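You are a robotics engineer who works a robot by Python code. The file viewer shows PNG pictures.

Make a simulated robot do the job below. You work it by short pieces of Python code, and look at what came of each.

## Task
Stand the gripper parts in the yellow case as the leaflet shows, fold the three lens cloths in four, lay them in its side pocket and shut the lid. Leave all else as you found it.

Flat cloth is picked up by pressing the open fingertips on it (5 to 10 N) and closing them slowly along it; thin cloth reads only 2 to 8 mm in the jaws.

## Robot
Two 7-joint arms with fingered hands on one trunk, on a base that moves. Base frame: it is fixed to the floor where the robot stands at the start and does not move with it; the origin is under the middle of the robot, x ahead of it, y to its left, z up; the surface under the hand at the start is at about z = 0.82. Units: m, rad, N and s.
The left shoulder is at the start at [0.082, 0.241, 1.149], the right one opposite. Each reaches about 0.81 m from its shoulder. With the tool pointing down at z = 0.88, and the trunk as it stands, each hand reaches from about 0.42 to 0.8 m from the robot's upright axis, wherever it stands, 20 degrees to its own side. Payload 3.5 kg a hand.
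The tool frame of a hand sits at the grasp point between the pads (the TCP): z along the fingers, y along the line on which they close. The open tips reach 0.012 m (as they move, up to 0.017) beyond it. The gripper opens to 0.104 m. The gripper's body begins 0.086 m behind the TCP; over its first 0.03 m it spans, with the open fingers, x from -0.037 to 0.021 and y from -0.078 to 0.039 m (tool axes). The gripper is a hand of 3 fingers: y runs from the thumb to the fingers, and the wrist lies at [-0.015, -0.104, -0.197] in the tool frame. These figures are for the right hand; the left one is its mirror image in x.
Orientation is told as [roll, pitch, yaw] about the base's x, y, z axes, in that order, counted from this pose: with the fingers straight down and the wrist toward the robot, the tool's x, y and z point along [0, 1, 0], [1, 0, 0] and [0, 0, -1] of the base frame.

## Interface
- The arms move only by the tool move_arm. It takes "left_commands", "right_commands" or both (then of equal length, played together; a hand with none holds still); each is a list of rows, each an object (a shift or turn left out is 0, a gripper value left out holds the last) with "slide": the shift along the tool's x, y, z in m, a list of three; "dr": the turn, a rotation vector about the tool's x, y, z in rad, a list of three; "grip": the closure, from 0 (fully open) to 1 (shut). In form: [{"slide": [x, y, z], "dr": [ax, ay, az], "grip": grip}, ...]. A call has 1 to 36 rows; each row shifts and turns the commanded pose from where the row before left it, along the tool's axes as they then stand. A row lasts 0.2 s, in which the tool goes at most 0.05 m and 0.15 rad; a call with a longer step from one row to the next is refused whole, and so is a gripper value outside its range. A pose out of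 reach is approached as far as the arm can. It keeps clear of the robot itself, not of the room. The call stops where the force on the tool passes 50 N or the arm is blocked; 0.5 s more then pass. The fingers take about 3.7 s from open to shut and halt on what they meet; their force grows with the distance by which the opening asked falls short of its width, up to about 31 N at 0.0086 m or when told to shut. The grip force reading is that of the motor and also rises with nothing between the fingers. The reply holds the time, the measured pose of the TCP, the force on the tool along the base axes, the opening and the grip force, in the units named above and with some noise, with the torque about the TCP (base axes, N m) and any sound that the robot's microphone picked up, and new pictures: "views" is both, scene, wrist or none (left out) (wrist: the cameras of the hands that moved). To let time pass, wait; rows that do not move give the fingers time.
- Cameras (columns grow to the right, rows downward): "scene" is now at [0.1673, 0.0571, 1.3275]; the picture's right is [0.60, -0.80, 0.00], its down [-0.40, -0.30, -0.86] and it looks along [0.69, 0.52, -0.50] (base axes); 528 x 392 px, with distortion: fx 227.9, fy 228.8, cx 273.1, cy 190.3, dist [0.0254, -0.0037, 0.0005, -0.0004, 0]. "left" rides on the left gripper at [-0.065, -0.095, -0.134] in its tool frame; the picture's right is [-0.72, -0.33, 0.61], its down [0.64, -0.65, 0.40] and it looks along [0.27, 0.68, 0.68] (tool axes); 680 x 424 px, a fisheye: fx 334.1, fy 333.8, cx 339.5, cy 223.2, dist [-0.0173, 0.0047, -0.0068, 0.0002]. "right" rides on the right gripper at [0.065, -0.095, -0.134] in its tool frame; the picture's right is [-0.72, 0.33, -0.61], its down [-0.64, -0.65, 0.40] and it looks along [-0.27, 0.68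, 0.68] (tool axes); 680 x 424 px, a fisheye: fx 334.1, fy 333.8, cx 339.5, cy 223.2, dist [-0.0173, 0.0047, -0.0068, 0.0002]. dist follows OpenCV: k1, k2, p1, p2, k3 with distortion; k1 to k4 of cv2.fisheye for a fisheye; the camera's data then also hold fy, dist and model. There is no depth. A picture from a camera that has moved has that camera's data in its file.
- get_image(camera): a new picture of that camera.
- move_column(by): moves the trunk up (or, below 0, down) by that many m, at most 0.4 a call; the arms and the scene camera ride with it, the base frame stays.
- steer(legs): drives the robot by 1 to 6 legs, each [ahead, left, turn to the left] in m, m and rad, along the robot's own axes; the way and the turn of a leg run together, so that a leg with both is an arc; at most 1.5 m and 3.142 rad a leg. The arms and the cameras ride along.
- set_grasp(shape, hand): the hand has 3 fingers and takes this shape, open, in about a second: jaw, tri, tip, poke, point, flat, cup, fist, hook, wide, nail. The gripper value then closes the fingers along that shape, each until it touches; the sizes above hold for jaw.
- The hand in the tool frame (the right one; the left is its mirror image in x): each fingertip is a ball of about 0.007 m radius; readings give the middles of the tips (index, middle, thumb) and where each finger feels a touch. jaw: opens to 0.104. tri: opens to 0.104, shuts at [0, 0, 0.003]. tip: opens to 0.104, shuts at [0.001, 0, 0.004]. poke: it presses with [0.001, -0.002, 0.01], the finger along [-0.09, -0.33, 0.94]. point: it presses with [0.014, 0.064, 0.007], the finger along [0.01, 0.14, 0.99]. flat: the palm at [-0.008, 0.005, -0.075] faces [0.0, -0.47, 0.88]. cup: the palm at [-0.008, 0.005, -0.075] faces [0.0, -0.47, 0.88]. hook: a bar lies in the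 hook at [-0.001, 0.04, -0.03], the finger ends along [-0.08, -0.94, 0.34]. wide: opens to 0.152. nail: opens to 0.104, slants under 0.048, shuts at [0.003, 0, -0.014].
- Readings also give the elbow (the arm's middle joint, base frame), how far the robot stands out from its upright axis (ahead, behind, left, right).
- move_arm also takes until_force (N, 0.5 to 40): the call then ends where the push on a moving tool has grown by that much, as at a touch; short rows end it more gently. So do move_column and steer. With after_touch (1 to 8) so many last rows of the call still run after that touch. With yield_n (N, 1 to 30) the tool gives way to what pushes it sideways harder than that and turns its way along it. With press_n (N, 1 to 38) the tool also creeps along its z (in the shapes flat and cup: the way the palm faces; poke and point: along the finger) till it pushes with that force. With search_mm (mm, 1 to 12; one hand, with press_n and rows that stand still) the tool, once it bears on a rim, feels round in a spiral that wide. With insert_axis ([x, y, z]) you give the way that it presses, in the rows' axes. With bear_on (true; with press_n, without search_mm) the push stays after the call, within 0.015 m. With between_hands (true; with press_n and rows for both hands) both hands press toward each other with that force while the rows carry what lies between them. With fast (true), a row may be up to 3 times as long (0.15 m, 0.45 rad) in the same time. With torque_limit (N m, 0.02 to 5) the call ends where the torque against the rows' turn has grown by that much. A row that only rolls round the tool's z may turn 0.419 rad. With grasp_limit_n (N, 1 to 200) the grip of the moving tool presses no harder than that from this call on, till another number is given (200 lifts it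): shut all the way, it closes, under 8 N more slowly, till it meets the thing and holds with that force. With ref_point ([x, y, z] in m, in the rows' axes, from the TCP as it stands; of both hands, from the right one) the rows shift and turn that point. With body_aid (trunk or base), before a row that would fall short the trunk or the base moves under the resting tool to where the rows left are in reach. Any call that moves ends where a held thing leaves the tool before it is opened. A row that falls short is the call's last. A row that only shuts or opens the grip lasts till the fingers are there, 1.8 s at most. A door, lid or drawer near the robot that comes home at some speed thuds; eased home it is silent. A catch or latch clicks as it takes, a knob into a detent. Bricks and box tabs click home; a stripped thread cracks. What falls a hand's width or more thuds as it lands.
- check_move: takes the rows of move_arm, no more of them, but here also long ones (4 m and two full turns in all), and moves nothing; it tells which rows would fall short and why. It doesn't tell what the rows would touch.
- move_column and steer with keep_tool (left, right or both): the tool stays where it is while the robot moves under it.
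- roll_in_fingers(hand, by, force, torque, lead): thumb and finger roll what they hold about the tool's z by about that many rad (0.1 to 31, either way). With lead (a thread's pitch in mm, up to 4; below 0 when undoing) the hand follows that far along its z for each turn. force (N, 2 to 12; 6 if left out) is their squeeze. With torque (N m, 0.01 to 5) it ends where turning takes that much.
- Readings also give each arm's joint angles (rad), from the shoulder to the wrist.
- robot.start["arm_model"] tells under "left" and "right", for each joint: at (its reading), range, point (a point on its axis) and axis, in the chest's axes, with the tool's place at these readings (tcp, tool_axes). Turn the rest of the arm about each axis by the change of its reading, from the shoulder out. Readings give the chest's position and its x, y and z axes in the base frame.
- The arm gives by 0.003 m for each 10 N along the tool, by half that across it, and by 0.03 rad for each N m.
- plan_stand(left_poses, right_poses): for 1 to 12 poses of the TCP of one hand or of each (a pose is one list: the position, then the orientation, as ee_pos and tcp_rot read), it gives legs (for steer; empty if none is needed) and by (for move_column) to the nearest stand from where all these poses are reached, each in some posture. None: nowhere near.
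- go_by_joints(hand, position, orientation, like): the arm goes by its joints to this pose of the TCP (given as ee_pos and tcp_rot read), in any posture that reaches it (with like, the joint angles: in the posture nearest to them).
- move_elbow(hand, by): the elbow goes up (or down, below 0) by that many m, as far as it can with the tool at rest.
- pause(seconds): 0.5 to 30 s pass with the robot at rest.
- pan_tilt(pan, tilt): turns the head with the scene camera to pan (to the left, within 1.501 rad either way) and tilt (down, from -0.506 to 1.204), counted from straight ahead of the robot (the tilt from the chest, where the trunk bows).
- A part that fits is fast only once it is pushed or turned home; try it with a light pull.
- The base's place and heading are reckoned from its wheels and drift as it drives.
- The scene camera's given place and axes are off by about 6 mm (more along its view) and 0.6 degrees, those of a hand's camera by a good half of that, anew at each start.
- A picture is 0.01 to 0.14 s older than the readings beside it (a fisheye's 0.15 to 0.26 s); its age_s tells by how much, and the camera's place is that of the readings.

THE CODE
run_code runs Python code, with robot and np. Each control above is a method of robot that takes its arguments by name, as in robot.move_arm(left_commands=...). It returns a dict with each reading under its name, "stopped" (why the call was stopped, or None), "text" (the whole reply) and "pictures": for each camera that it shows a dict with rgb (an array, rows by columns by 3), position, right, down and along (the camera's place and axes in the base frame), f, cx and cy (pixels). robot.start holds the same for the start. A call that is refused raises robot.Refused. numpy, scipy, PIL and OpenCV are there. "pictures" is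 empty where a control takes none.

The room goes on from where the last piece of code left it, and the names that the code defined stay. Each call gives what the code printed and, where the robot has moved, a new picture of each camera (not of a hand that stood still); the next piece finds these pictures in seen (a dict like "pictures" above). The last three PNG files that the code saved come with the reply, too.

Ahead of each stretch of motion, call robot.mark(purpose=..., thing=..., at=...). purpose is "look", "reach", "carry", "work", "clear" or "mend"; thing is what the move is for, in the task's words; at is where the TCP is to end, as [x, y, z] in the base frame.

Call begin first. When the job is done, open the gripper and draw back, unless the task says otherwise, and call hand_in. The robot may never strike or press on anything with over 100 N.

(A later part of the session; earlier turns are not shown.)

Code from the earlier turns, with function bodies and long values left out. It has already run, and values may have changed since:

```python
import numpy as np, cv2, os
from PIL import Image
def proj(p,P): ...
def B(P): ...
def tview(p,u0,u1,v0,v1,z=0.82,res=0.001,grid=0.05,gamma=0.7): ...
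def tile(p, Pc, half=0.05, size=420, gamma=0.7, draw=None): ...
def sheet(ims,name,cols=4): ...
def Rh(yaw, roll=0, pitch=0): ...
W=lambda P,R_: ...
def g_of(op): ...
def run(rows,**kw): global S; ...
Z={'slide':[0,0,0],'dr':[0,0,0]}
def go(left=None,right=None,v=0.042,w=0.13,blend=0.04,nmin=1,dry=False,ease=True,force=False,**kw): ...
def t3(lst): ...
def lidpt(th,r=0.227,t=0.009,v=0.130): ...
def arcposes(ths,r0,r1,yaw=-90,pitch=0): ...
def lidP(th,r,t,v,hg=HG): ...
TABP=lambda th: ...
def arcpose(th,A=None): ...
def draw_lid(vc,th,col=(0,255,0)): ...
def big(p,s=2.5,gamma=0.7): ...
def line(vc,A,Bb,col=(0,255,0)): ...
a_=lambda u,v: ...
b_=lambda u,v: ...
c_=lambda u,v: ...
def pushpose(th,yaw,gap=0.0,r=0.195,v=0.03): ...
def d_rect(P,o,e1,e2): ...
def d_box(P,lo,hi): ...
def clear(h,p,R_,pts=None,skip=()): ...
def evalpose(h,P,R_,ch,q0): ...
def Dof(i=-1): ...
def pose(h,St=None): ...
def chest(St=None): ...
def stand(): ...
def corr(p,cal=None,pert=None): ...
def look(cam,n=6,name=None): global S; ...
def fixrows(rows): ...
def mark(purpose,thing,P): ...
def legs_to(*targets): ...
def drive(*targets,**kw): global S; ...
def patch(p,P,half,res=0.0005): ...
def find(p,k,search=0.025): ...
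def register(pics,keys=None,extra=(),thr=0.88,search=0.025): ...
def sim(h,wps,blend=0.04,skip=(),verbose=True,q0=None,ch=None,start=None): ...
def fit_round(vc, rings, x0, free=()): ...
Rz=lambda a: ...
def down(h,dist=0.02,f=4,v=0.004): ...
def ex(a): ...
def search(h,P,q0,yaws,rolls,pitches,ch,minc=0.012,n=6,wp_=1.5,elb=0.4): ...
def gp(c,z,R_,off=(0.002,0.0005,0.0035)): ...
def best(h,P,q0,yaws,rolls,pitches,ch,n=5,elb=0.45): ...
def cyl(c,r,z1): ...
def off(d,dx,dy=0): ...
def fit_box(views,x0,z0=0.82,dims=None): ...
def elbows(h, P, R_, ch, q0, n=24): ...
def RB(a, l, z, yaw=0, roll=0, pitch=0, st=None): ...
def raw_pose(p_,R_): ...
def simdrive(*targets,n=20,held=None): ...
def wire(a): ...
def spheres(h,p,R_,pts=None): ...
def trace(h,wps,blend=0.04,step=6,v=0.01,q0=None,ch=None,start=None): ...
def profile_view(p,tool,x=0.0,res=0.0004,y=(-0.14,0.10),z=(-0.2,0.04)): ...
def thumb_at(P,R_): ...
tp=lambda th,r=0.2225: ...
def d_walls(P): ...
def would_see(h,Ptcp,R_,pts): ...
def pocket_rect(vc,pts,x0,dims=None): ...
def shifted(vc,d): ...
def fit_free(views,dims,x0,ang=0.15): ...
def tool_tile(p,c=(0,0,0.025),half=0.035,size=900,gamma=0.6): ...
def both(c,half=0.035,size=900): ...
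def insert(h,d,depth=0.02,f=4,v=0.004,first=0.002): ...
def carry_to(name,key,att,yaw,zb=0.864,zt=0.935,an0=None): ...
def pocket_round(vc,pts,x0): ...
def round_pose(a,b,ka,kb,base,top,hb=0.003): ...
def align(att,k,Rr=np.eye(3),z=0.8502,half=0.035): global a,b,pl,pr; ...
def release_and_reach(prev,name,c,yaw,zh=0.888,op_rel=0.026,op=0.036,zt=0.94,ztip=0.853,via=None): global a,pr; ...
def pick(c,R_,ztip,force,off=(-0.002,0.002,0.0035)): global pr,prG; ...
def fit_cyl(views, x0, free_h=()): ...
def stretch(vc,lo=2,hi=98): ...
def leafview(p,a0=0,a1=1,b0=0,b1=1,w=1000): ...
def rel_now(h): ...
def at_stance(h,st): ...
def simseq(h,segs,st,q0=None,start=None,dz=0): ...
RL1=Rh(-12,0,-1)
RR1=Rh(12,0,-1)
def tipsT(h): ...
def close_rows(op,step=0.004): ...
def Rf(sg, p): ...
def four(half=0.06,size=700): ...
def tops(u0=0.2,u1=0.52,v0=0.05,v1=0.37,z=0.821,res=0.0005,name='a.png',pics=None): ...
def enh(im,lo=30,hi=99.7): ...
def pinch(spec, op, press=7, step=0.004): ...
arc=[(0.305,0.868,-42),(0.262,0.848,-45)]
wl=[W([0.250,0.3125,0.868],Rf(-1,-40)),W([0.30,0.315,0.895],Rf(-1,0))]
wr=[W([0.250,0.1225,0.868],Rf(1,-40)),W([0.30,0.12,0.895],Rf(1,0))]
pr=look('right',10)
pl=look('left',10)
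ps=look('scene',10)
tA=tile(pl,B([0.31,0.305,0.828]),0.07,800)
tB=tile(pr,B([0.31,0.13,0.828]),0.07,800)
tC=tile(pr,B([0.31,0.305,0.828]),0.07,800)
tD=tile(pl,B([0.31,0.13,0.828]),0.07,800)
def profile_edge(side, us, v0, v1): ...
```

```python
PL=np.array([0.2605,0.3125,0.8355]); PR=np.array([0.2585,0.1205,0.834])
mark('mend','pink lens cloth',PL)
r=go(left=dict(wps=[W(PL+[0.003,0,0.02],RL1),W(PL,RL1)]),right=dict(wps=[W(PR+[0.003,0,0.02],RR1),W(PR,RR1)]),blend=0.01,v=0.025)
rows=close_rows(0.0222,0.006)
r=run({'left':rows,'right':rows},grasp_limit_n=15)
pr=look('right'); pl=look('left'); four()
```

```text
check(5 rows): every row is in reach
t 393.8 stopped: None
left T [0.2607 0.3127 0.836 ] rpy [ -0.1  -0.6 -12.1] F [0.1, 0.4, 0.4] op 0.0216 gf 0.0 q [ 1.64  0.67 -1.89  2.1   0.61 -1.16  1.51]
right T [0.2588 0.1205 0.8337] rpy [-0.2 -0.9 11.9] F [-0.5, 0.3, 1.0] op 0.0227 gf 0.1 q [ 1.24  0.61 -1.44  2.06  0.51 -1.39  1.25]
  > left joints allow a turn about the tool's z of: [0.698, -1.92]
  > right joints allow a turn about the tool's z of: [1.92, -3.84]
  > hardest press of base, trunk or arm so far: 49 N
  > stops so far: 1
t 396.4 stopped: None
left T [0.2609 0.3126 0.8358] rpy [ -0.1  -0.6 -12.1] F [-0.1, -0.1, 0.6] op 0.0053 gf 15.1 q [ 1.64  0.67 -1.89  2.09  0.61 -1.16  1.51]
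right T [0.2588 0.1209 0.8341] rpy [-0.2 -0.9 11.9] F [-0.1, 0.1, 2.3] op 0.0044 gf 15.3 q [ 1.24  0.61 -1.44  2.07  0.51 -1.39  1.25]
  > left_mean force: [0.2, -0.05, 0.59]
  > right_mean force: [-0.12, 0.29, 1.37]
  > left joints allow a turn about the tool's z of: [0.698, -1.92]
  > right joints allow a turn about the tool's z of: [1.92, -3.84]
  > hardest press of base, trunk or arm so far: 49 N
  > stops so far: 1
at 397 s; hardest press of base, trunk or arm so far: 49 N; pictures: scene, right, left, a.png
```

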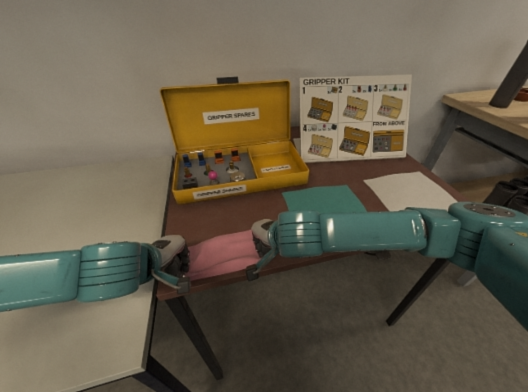

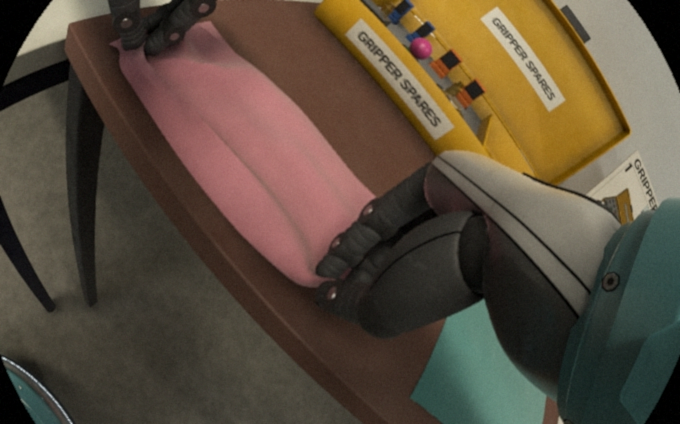

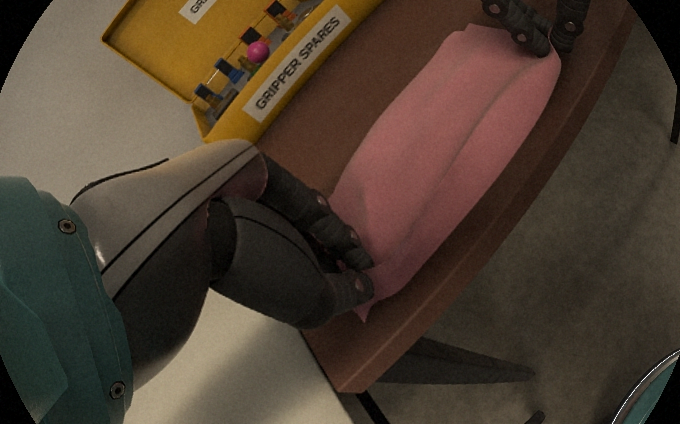

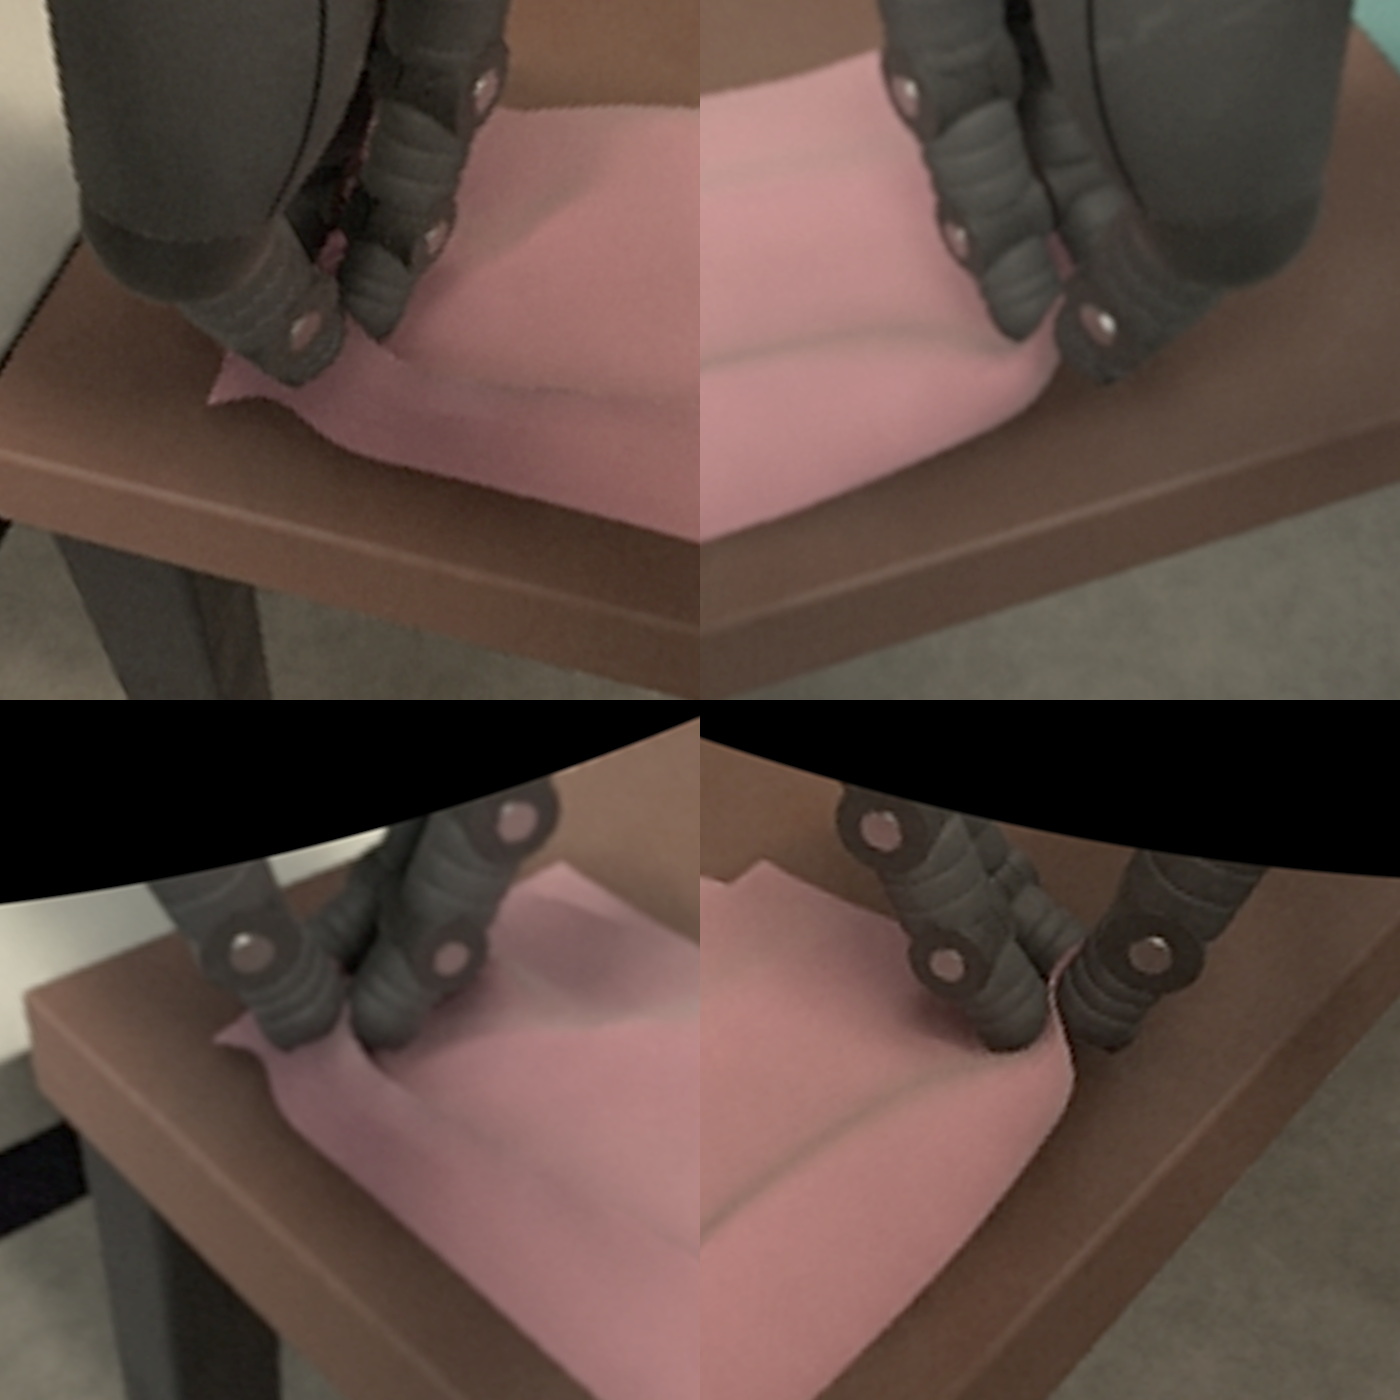

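```python
arc=[(0.258,0.87,2),(0.24,0.925,10),(0.20,0.925,16),(0.178,0.89,18)]
wl=[W([u,0.3115,z],Rf(-1,p)) for u,z,p in arc]; wr=[W([u,0.1215,z],Rf(1,p)) for u,z,p in arc]
sim('left',wl,0.02); sim('right',wr,0.02)
mark('mend','pink lens cloth',[0.178,0.3115,0.89])
r=go(left=dict(wps=wl),right=dict(wps=wr),blend=0.02,v=0.02,w=0.1)
pr=look('right'); pl=look('left'); ps=look('scene')
sheet([tile(pl,B([0.18,0.25,0.84]),0.12,900),tile(pr,B([0.18,0.18,0.84]),0.12,900),tile(ps,B([0.18,0.22,0.84]),0.17,900),tile(ps,B([0.18,0.22,0.84]),0.17,900)*1 if False else tile(pr,B([0.18,0.31,0.84]),0.08,900)],'a.png',2)
```

```text
sim err 0.000 mg 0.27 [ 1.8   0.71 -1.8   2.24  1.13 -1.26  1.43] {'table': (0.033, 'finger', [0.26, 0.31, 0.85])}
sim err 0.000 mg 0.31 [ 1.33  0.61 -1.3   2.21  0.99 -1.63  1.29] {'table': (0.031, 'finger', [0.26, 0.12, 0.85])}
check(10 rows): every row is in reach
t 399.4 stopped: None
left T [0.1776 0.3117 0.8895] rpy [ -3.9  16.4 -12.5] F [-1.0, -0.7, -0.6] op 0.005 gf 15.1 q [ 1.78  0.72 -1.79  2.25  1.12 -1.27  1.43]
right T [0.1775 0.1216 0.8898] rpy [ 4.  16.4 12.4] F [0.6, 0.5, 0.1] op 0.0042 gf 15.1 q [ 1.34  0.62 -1.32  2.21  0.99 -1.61  1.3 ]
  > left joints allow a turn about the tool's z of: [3.84, -2.443]
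  > right joints allow a turn about the tool's z of: [2.443, -3.84]
  > hardest press of base, trunk or arm so far: 49 N
  > stops so far: 1
at 401 s; hardest press of base, trunk or arm so far: 49 N; pictures: scene, right, left, a.png
```

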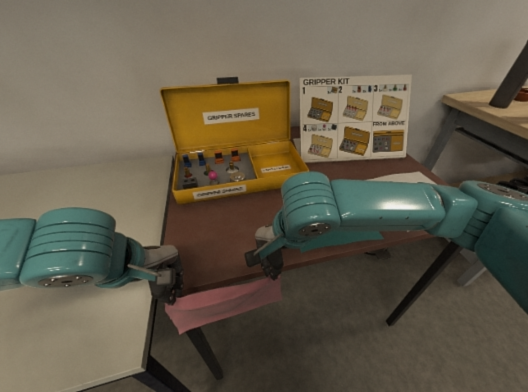

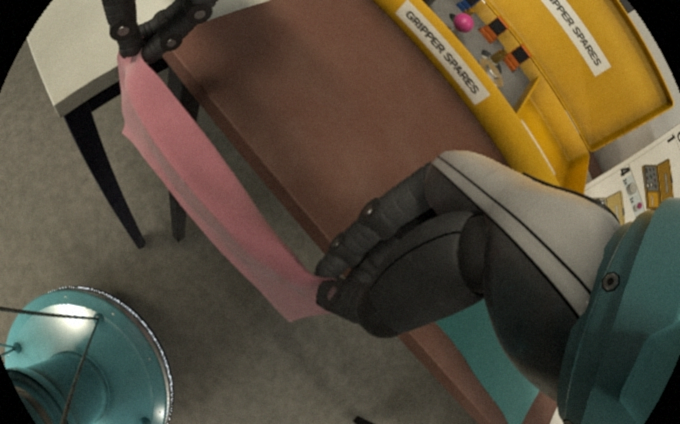

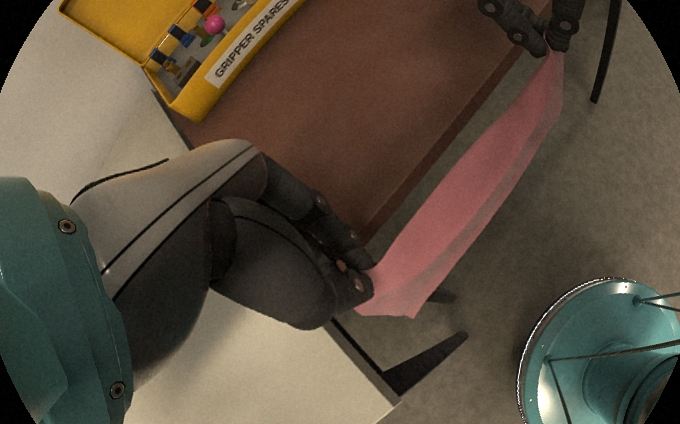

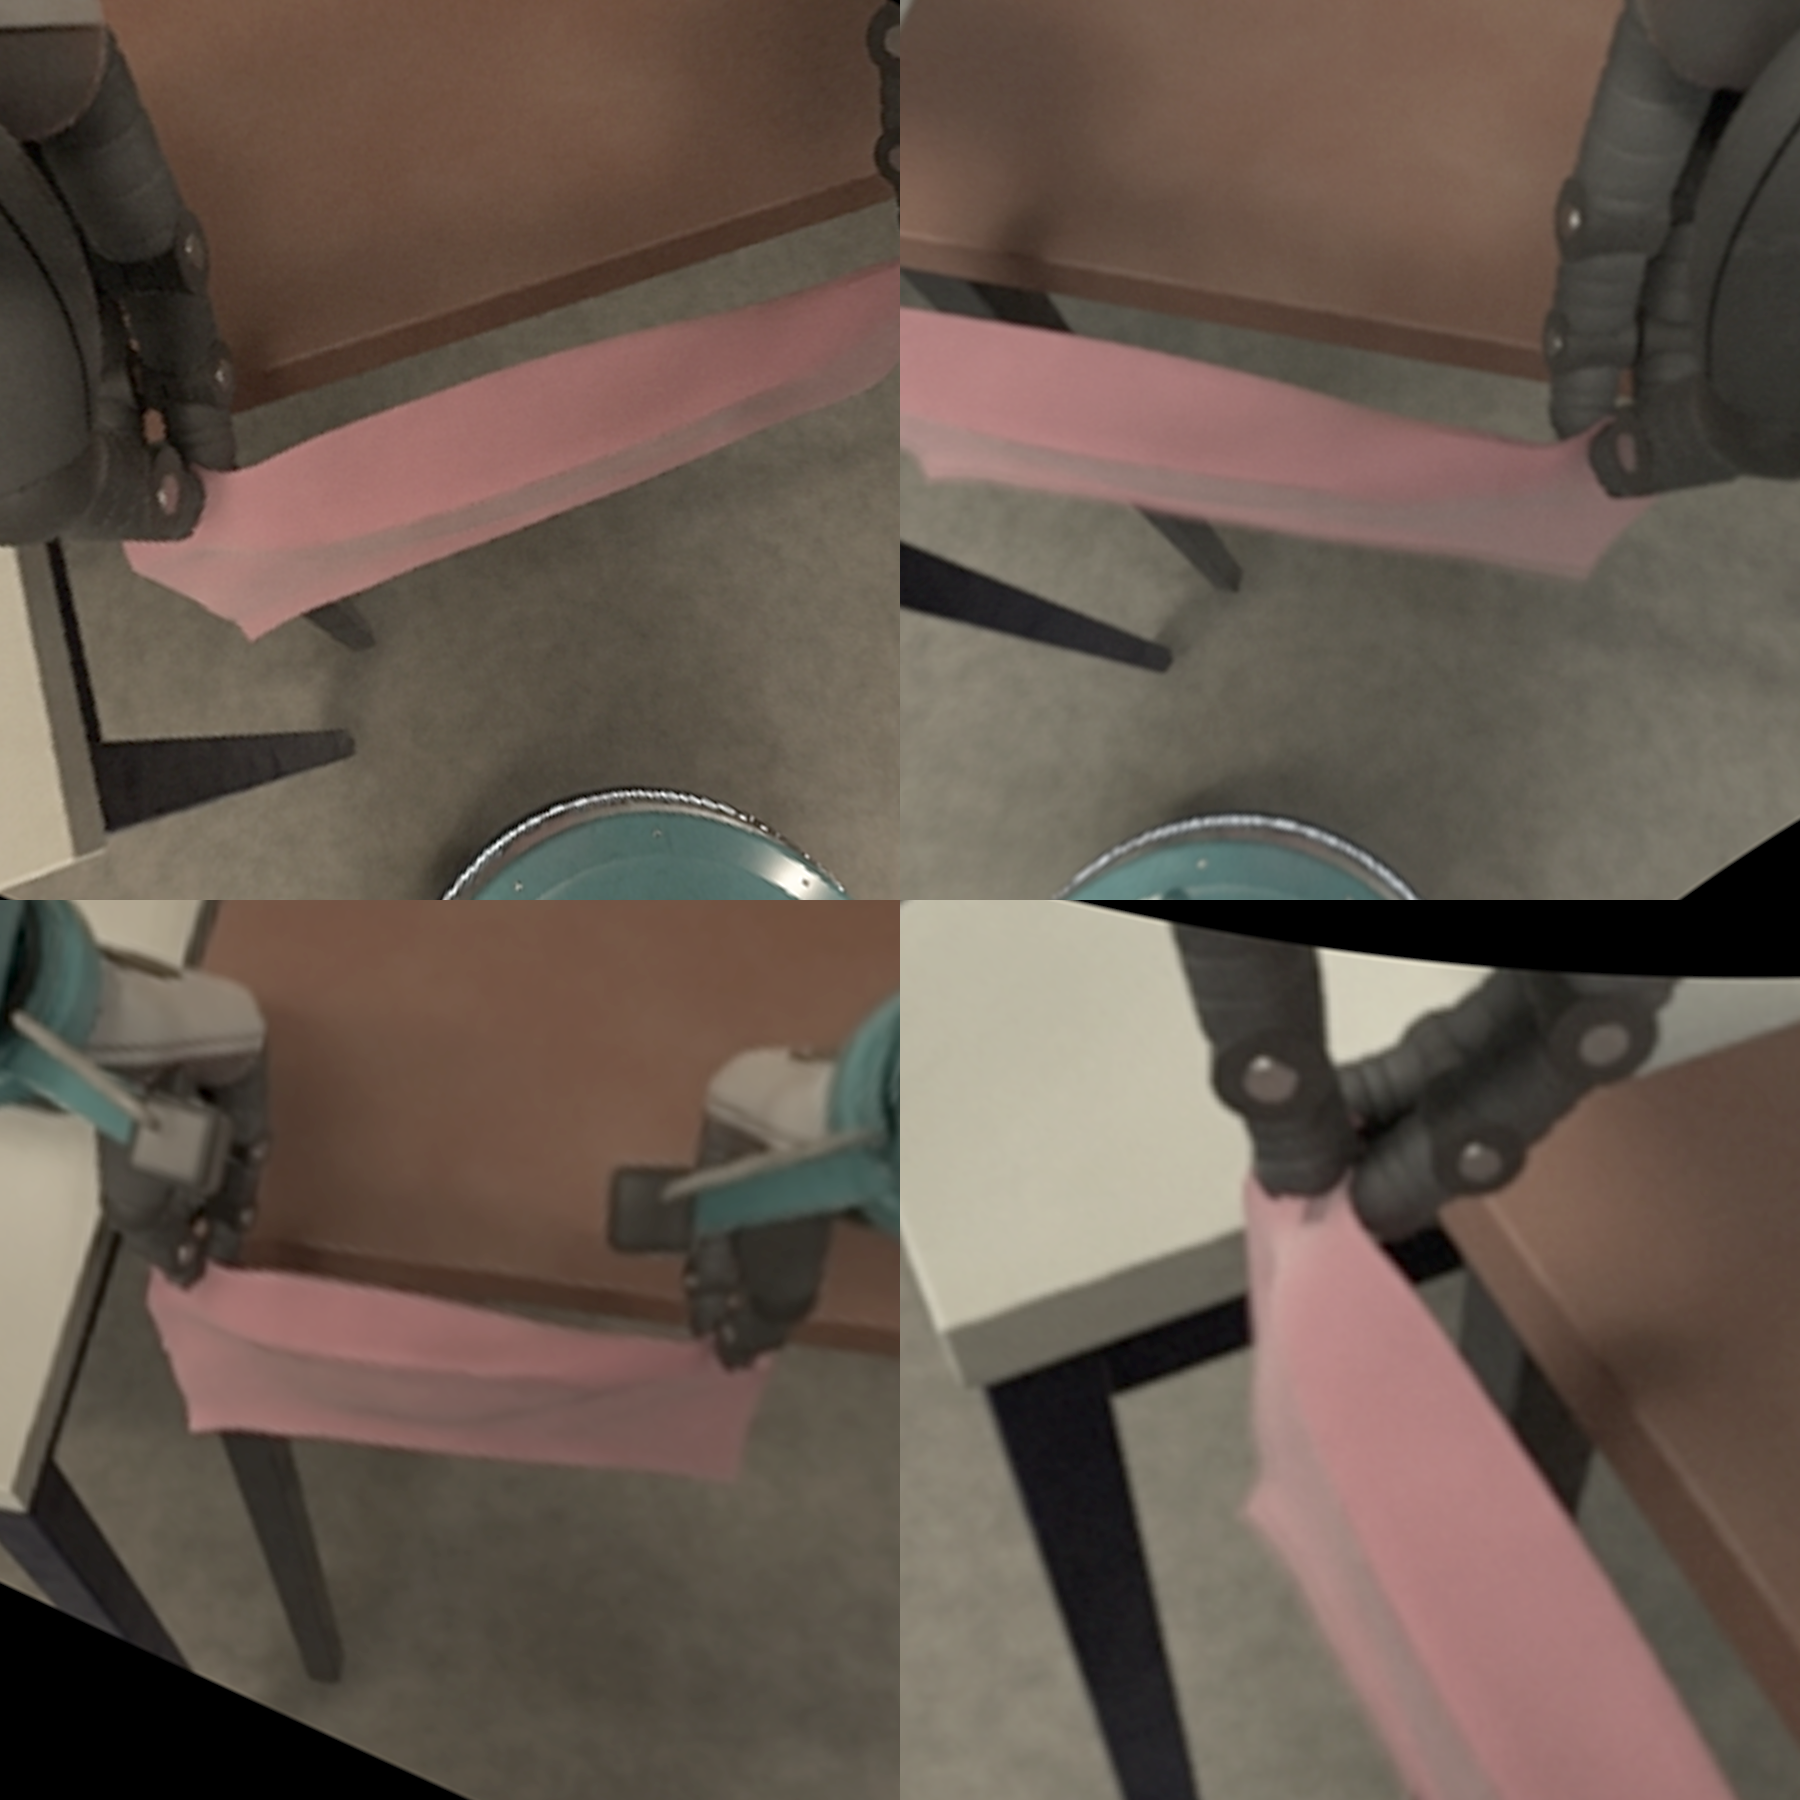

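```python
print(t3([(pl,(416,318)),(pr,(124,133)),(ps,(179,334))]),t3([(pl,(562,108)),(pr,(291,322)),(ps,(282,298))]))
print(t3([(pl,(416,318)),(pr,(124,133))]),t3([(pl,(562,108)),(pr,(291,322))]))
print(tipsT('left').round(4),tipsT('right').round(4))
```

```text
(array([0.1613, 0.3268, 0.7663]), [0.0021, 0.0024, 0.0018]) (array([0.1691, 0.1006, 0.7893]), [0.0003, 0.0006, 0.0006])
(array([0.1608, 0.324 , 0.7722]), [0.0018, 0.0018]) (array([0.1691, 0.1014, 0.7911]), [0.0002, 0.0002])
[[0.1818 0.3034 0.8855]
 [0.1837 0.3216 0.886 ]
 [0.1724 0.3117 0.8901]] [[0.1818 0.13   0.8851]
 [0.1853 0.1125 0.8841]
 [0.174  0.1204 0.8902]]
at 401 s; hardest press of base, trunk or arm so far: 49 N; pictures: none, as the robot has not moved
```

```python
arc=[(0.19,0.865,20),(0.24,0.856,22),(0.34,0.846,24),(0.385,0.842,24)]
wl=[W([u,0.3115,z],Rf(-1,p)) for u,z,p in arc]; wr=[W([u,0.1215,z],Rf(1,p)) for u,z,p in arc]
sim('left',wl,0.02); sim('right',wr,0.02)
mark('work','pink lens cloth',[0.385,0.3115,0.842])
r=go(left=dict(wps=wl),right=dict(wps=wr),blend=0.02,v=0.02,w=0.1)
pr=look('right'); pl=look('left'); ps=look('scene')
tops(0.2,0.45,0.06,0.37,0.823,0.0005,'b.png'); four(0.08)
```

```text
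sim err 0.000 mg 0.30 [ 1.64  0.31 -1.72  1.04  1.51 -1.11  0.58] {'table': (0.019, 'finger', [0.39, 0.31, 0.84])}
sim err 0.000 mg 0.34 [ 1.44  0.23 -1.3   0.99  1.16 -1.31  0.54] {'table': (0.019, 'finger', [0.39, 0.12, 0.84])}
check(13 rows): every row is in reach
t 403.9 stopped: None
left T [0.384  0.3116 0.8422] rpy [ -5.   22.6 -12.9] F [-1.5, -1.2, -0.1] op 0.005 gf 14.7 q [ 1.63  0.31 -1.7   1.04  1.49 -1.12  0.58]
right T [0.3851 0.1216 0.8416] rpy [ 5.5 22.4 13.5] F [0.1, 0.7, -0.2] op 0.0042 gf 14.8 q [ 1.43  0.23 -1.28  0.99  1.15 -1.32  0.53]
  > left joints allow a turn about the tool's z of: [0.698, -1.047]
  > right joints allow a turn about the tool's z of: [0.873, -0.698]
  > hardest press of base, trunk or arm so far: 49 N
  > stops so far: 1
at 404 s; hardest press of base, trunk or arm so far: 49 N; pictures: scene, right, left, b.png, a.png
```

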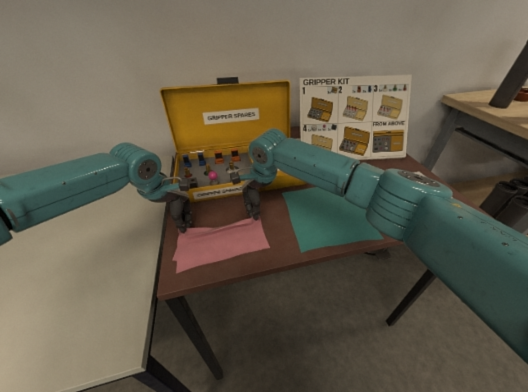

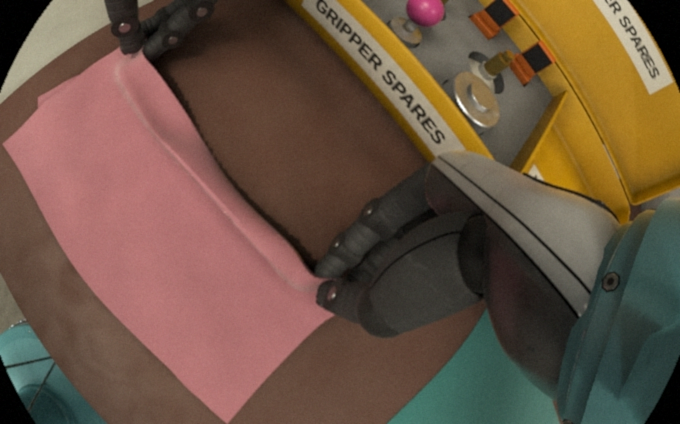

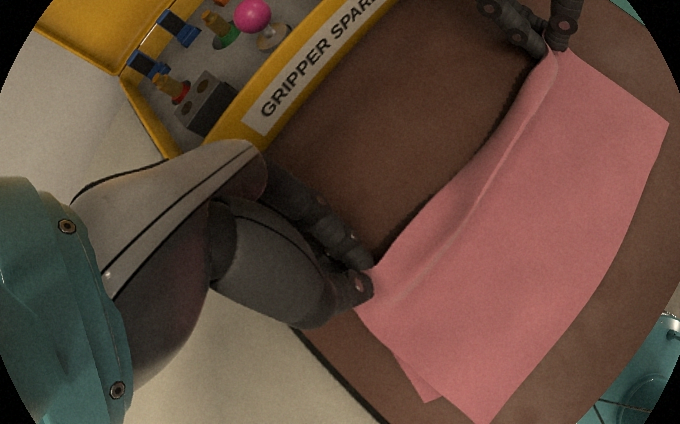

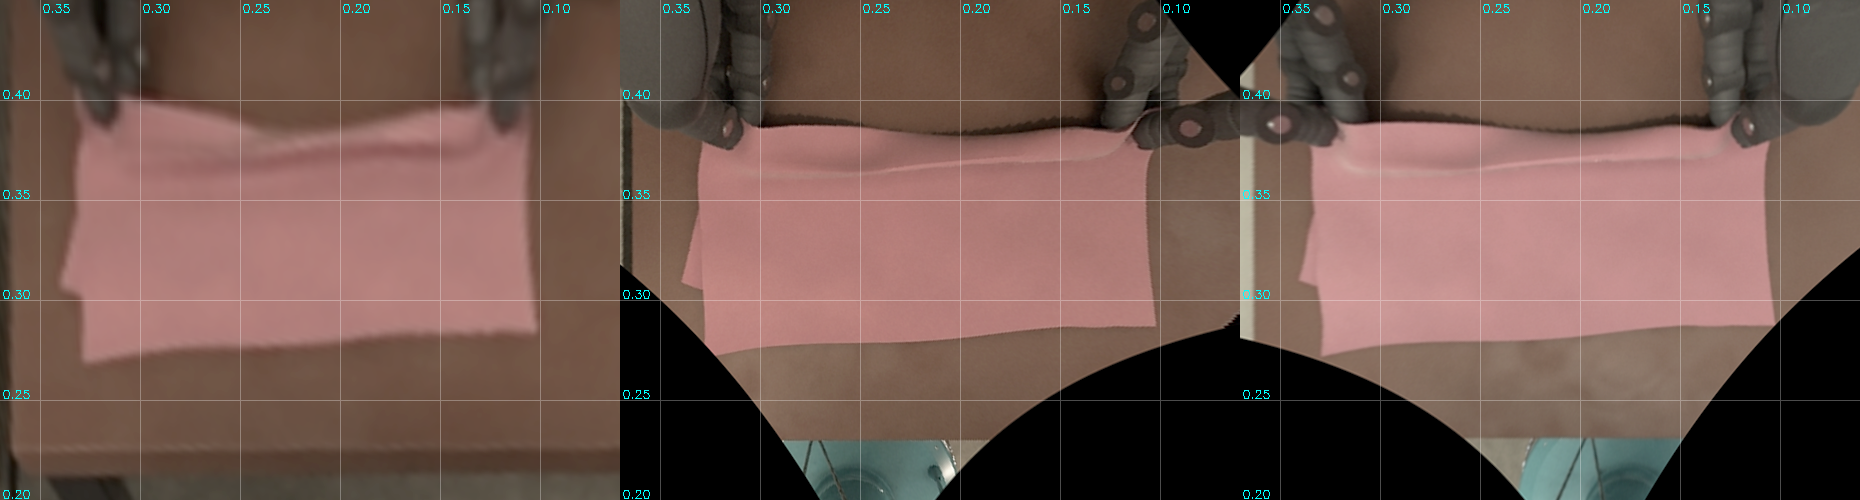

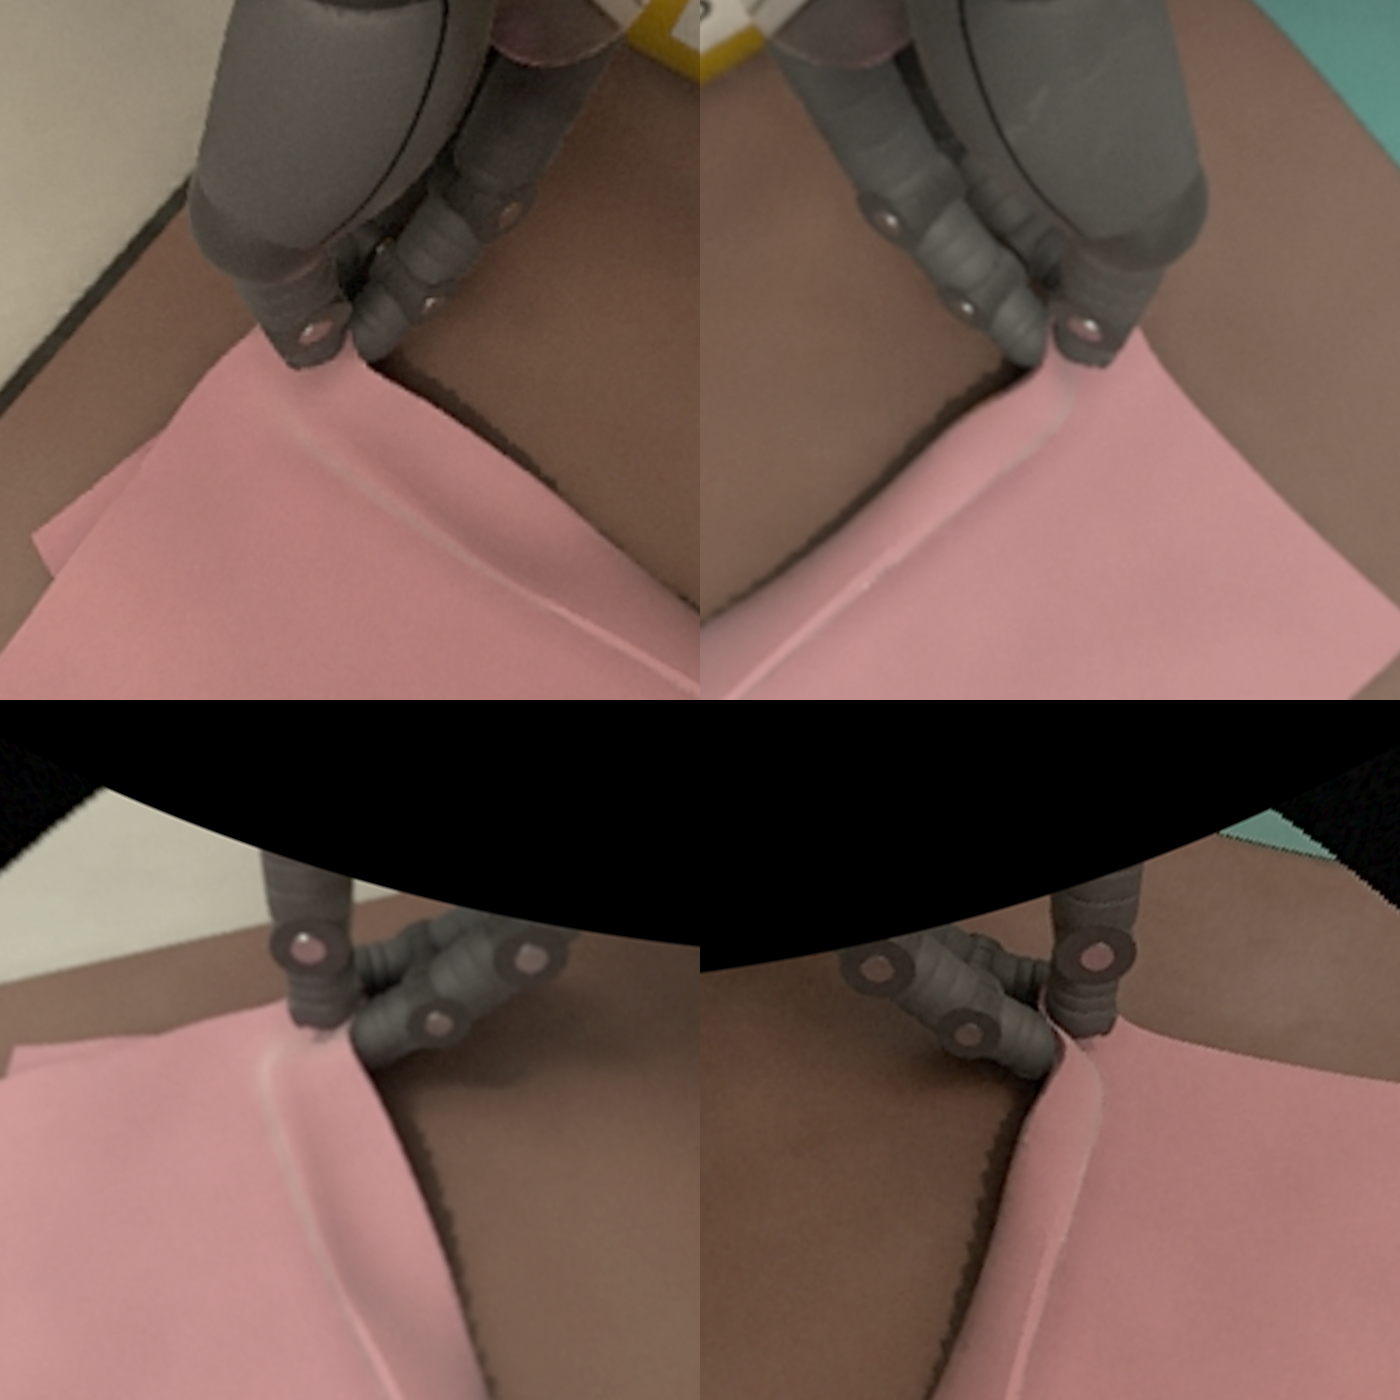

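```python
mark('clear','pink lens cloth',[0.37,0.305,0.885])
r=go(left=dict(wps=[W([0.388,0.3115,0.846],Rf(-1,24))],grip=g_of(0.02)),right=dict(wps=[W([0.389,0.1215,0.846],Rf(1,24))],grip=g_of(0.02)),nmin=3,ease=False)
wl=[W([0.392,0.31,0.866],Rf(-1,20)),W([0.365,0.301,0.885],Rf(-1,-2))]; wr=[W([0.393,0.12,0.866],Rf(1,20)),W([0.360,0.112,0.885],Rf(1,-2))]
r=go(left=dict(wps=wl,grip=g_of(0.05),gfrom=0.4),right=dict(wps=wr,grip=g_of(0.05),gfrom=0.4),blend=0.012,v=0.025)
pr=look('right'); pl=look('left'); ps=look('scene')
tops(0.2,0.45,0.06,0.37,0.823,0.0005,'b.png')
mark('reach','teal lens cloth',[0.365,0.0,0.885])
simdrive((-0.223,-0.095,0))
drive((-0.223,-0.095,0))
pr=look('right'); pl=look('left'); ps=look('scene')
register([ps,pr,pl],keys='ABCDFGH')
ps=corr(ps);pr=corr(pr);pl=corr(pl)
tops(0.2,0.52,-0.255,0.065,0.821,0.0005,'a.png')
```

```text
check(3 rows): every row is in reach
t 405.4 stopped: None
left T [0.3884 0.3115 0.8461] rpy [ -5.4  22.5 -13.2] F [-1.1, -1.3, -0.7] op 0.0189 gf 0.0 q [ 1.63  0.3  -1.69  1.02  1.51 -1.12  0.56]
right T [0.389  0.1213 0.8461] rpy [ 5.  22.6 12.7] F [0.3, 0.8, -0.4] op 0.0208 gf 0.1 q [ 1.44  0.21 -1.28  0.96  1.15 -1.32  0.53]
  > left joints allow a turn about the tool's z of: [0.698, -1.047]
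  > right joints allow a turn about the tool's z of: [0.873, -0.698]
  > hardest press of base, trunk or arm so far: 49 N
  > stops so far: 1
check(5 rows): every row is in reach
t 407.0 stopped: None
left T [0.365  0.3016 0.8849] rpy [  0.3  -3.  -11.6] F [0.6, 0.3, 0.2] op 0.0485 gf 0.0 q [ 1.75  0.55 -1.83  1.73  0.85 -1.01  1.27]
right T [0.3599 0.1121 0.885 ] rpy [-0.2 -2.9 11.9] F [-0.1, 0.0, 0.3] op 0.0491 gf 0.1 q [ 1.39  0.55 -1.36  1.74  0.7  -1.25  1.02]
  > left joints allow a turn about the tool's z of: [0.524, -2.094]
  > right joints allow a turn about the tool's z of: [2.094, -1.92]
  > hardest press of base, trunk or arm so far: 49 N
  > stops so far: 1
{('left', 'table'): (0.071, 'thumb', [-0.22, 0.19, -0.0]), ('right', 'table'): (0.071, 'thumb', [-0.22, 0.19, -0.0])} min u -0.12
legs [[ 0.001 -0.301  0.004]]
t 409.8 stopped: None
left T [0.3656 0.0034 0.8849] rpy [  0.3  -3.  -11.4] F [0.3, 0.4, 0.4] op 0.0485 gf 0.0 q [ 1.75  0.55 -1.83  1.73  0.85 -1.01  1.27]
right T [ 0.3611 -0.1859  0.8848] rpy [-0.2 -2.8 12.2] F [0.2, -0.1, 0.2] op 0.0491 gf 0.0 q [ 1.39  0.55 -1.35  1.74  0.7  -1.25  1.02]
  > hardest press of base, trunk or arm so far: 49 N
  > stops so far: 1
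stand [-0.226 -0.093  0.127] [0.66, 0.24, 0.44, 0.44]
   s197 B 0.93 [-18.5   0.5]
   s197 G 0.99 [-0.5  4. ]
   s197 H 0.99 [-1.  3.]
   r195 D 0.92 [4.  3.5]
   l196 B 0.88 [ 3. -5.]
FR [ 0.0197 -0.0011  0.0025] res [-12.9  -0.3  -1.    0.6   0.3  -0.1   0.    2.8   2.2  -5.6] stand [-0.2289 -0.1011  0.718 ]
at 410 s; hardest press of base, trunk or arm so far: 49 N; pictures: scene, right, left, b.png, a.png
```

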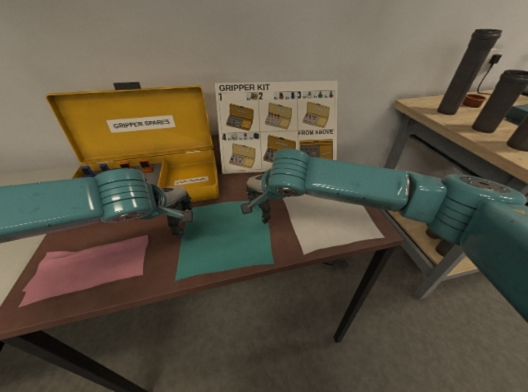

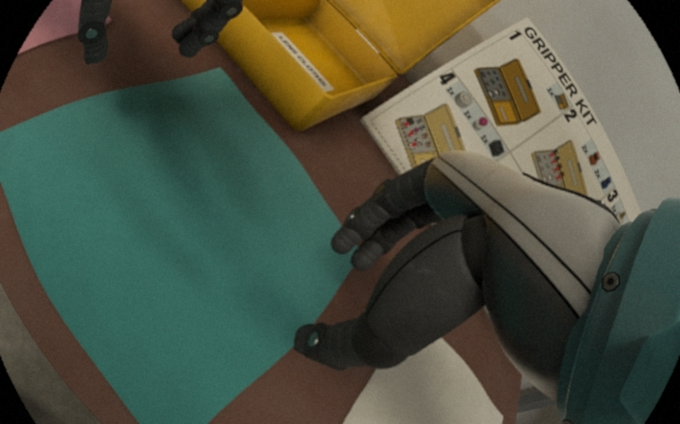

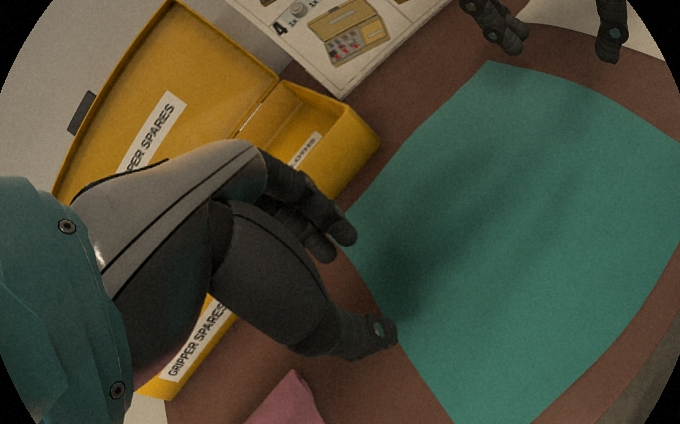

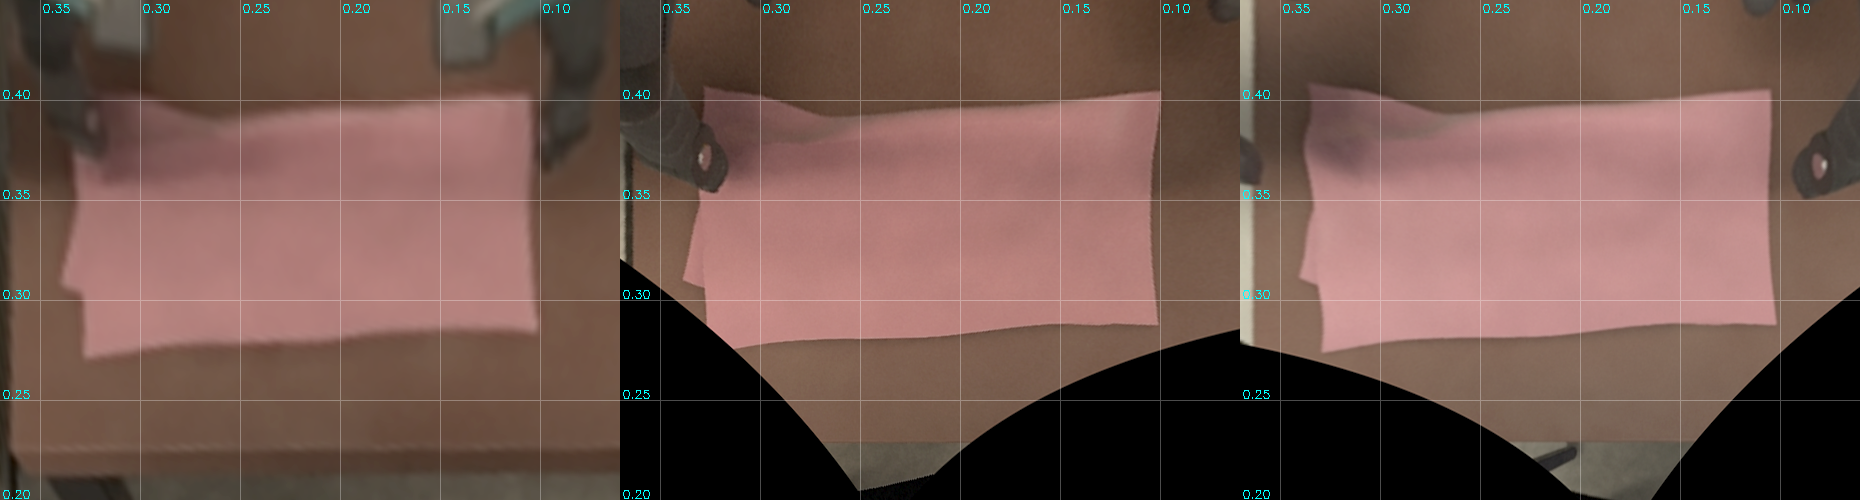

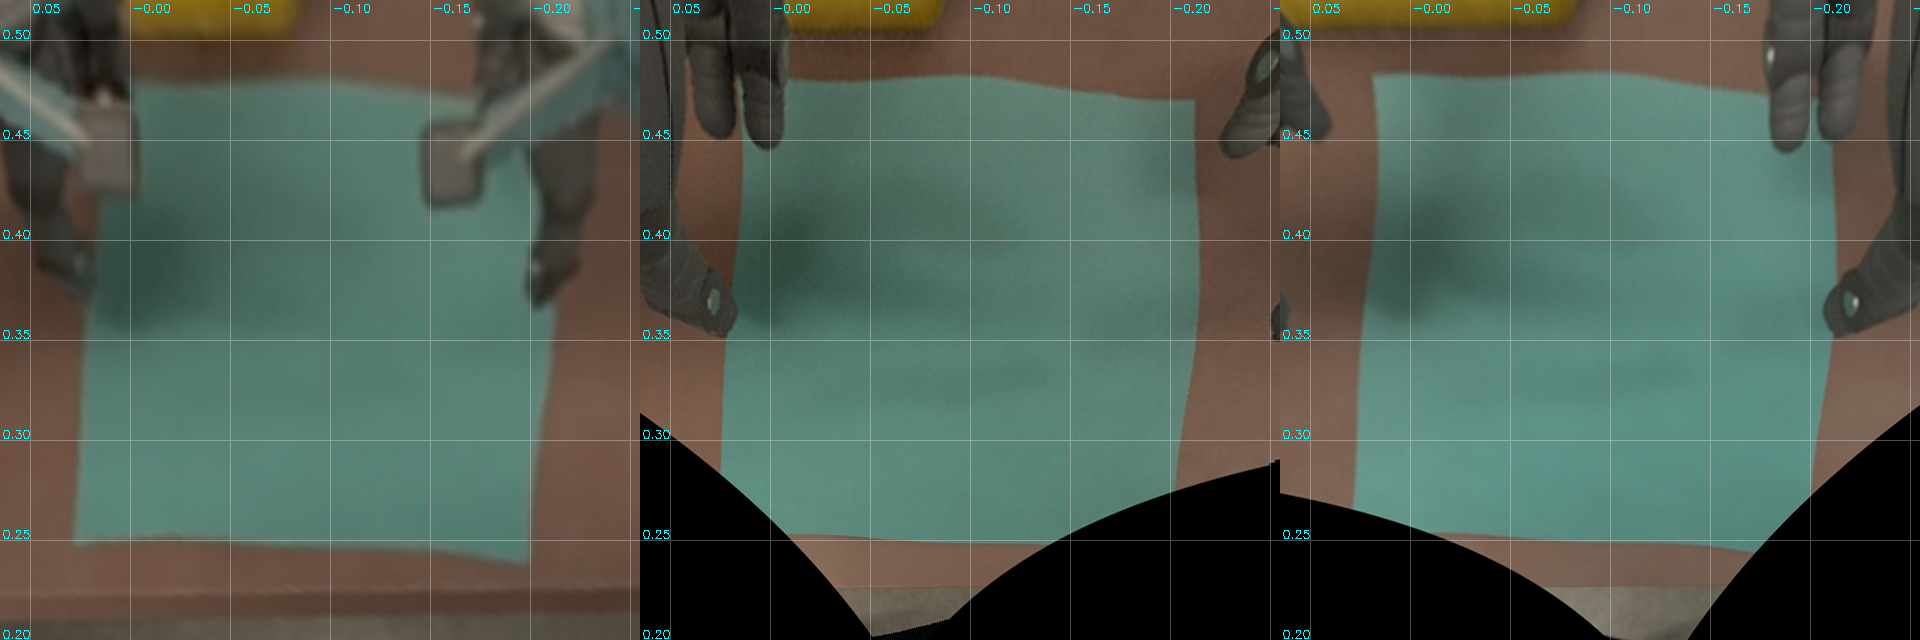

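```python
RL2=Rh(-14,0,-3); RR2=Rh(10,0,-3)
mark('reach','teal lens cloth',[0.368,0.0,0.834])
spec={'left':([0.368,0.0,0.8345],RL2),'right':([0.356,-0.1895,0.835],RR2)}
r=go(**{h:dict(wps=[W(np.array(P)+[0,0,0.012],R_),W(P,R_)]) for h,(P,R_) in spec.items()},blend=0.006,v=0.02)
mark('work','teal lens cloth',[0.368,0.0,0.832])
rows=close_rows(0.049)
first=[dict(Z),dict(Z)]+rows[:7]
r=run({h:first for h in spec},press_n=9,grasp_limit_n=15)
pr=look('right'); pl=look('left'); four(0.07)
print(tipsT('left').round(4),tipsT('right').round(4))
```

```text
check(3 rows): every row is in reach
t 412.0 stopped: None
left T [0.3671 0.0003 0.8349] rpy [ -0.2  -2.8 -14.1] F [0.1, 1.0, 0.2] op 0.0485 gf 0.0 q [ 1.64  0.53 -1.85  1.64  0.77 -0.89  1.23]
right T [ 0.3551 -0.1889  0.8348] rpy [ 0.2 -2.9 10.1] F [0.0, 0.0, 0.7] op 0.05 gf 0.1 q [ 1.29  0.53 -1.38  1.7   0.58 -1.2   1.09]
  > left joints allow a turn about the tool's z of: [0.524, -1.92]
  > right joints allow a turn about the tool's z of: [2.094, -2.094]
  > hardest press of base, trunk or arm so far: 49 N
  > stops so far: 1
t 416.3 stopped: None
left T [ 0.3688 -0.0008  0.8311] rpy [ -0.3  -3.3 -14.2] F [0.8, 0.6, 10.7] op 0.0153 gf 0.8 q [ 1.63  0.52 -1.84  1.62  0.75 -0.88  1.23]
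right T [ 0.3562 -0.1878  0.8314] rpy [ 0.3 -3.4 10.2] F [0.5, 0.7, 10.5] op 0.0151 gf 0.6 q [ 1.28  0.52 -1.38  1.69  0.56 -1.18  1.09]
  > left_mean force: [0.05, 0.74, 7.81]
  > left_touch: [-, -, [-0.0049, -0.0089, 0.0097]]
  > right_mean force: [-0.09, 0.05, 7.72]
  > left joints allow a turn about the tool's z of: [0.524, -1.92]
  > right joints allow a turn about the tool's z of: [1.92, -1.92]
  > hardest press of base, trunk or arm so far: 49 N
  > stops so far: 1
[[ 0.3805 -0.0095  0.8291]
 [ 0.3867  0.0057  0.8295]
 [ 0.3624 -0.      0.8308]] [[ 0.3666 -0.1797  0.8293]
 [ 0.3714 -0.1959  0.8283]
 [ 0.3476 -0.1895  0.8299]]
at 417 s; hardest press of base, trunk or arm so far: 49 N; pictures: scene, right, left, a.png
```

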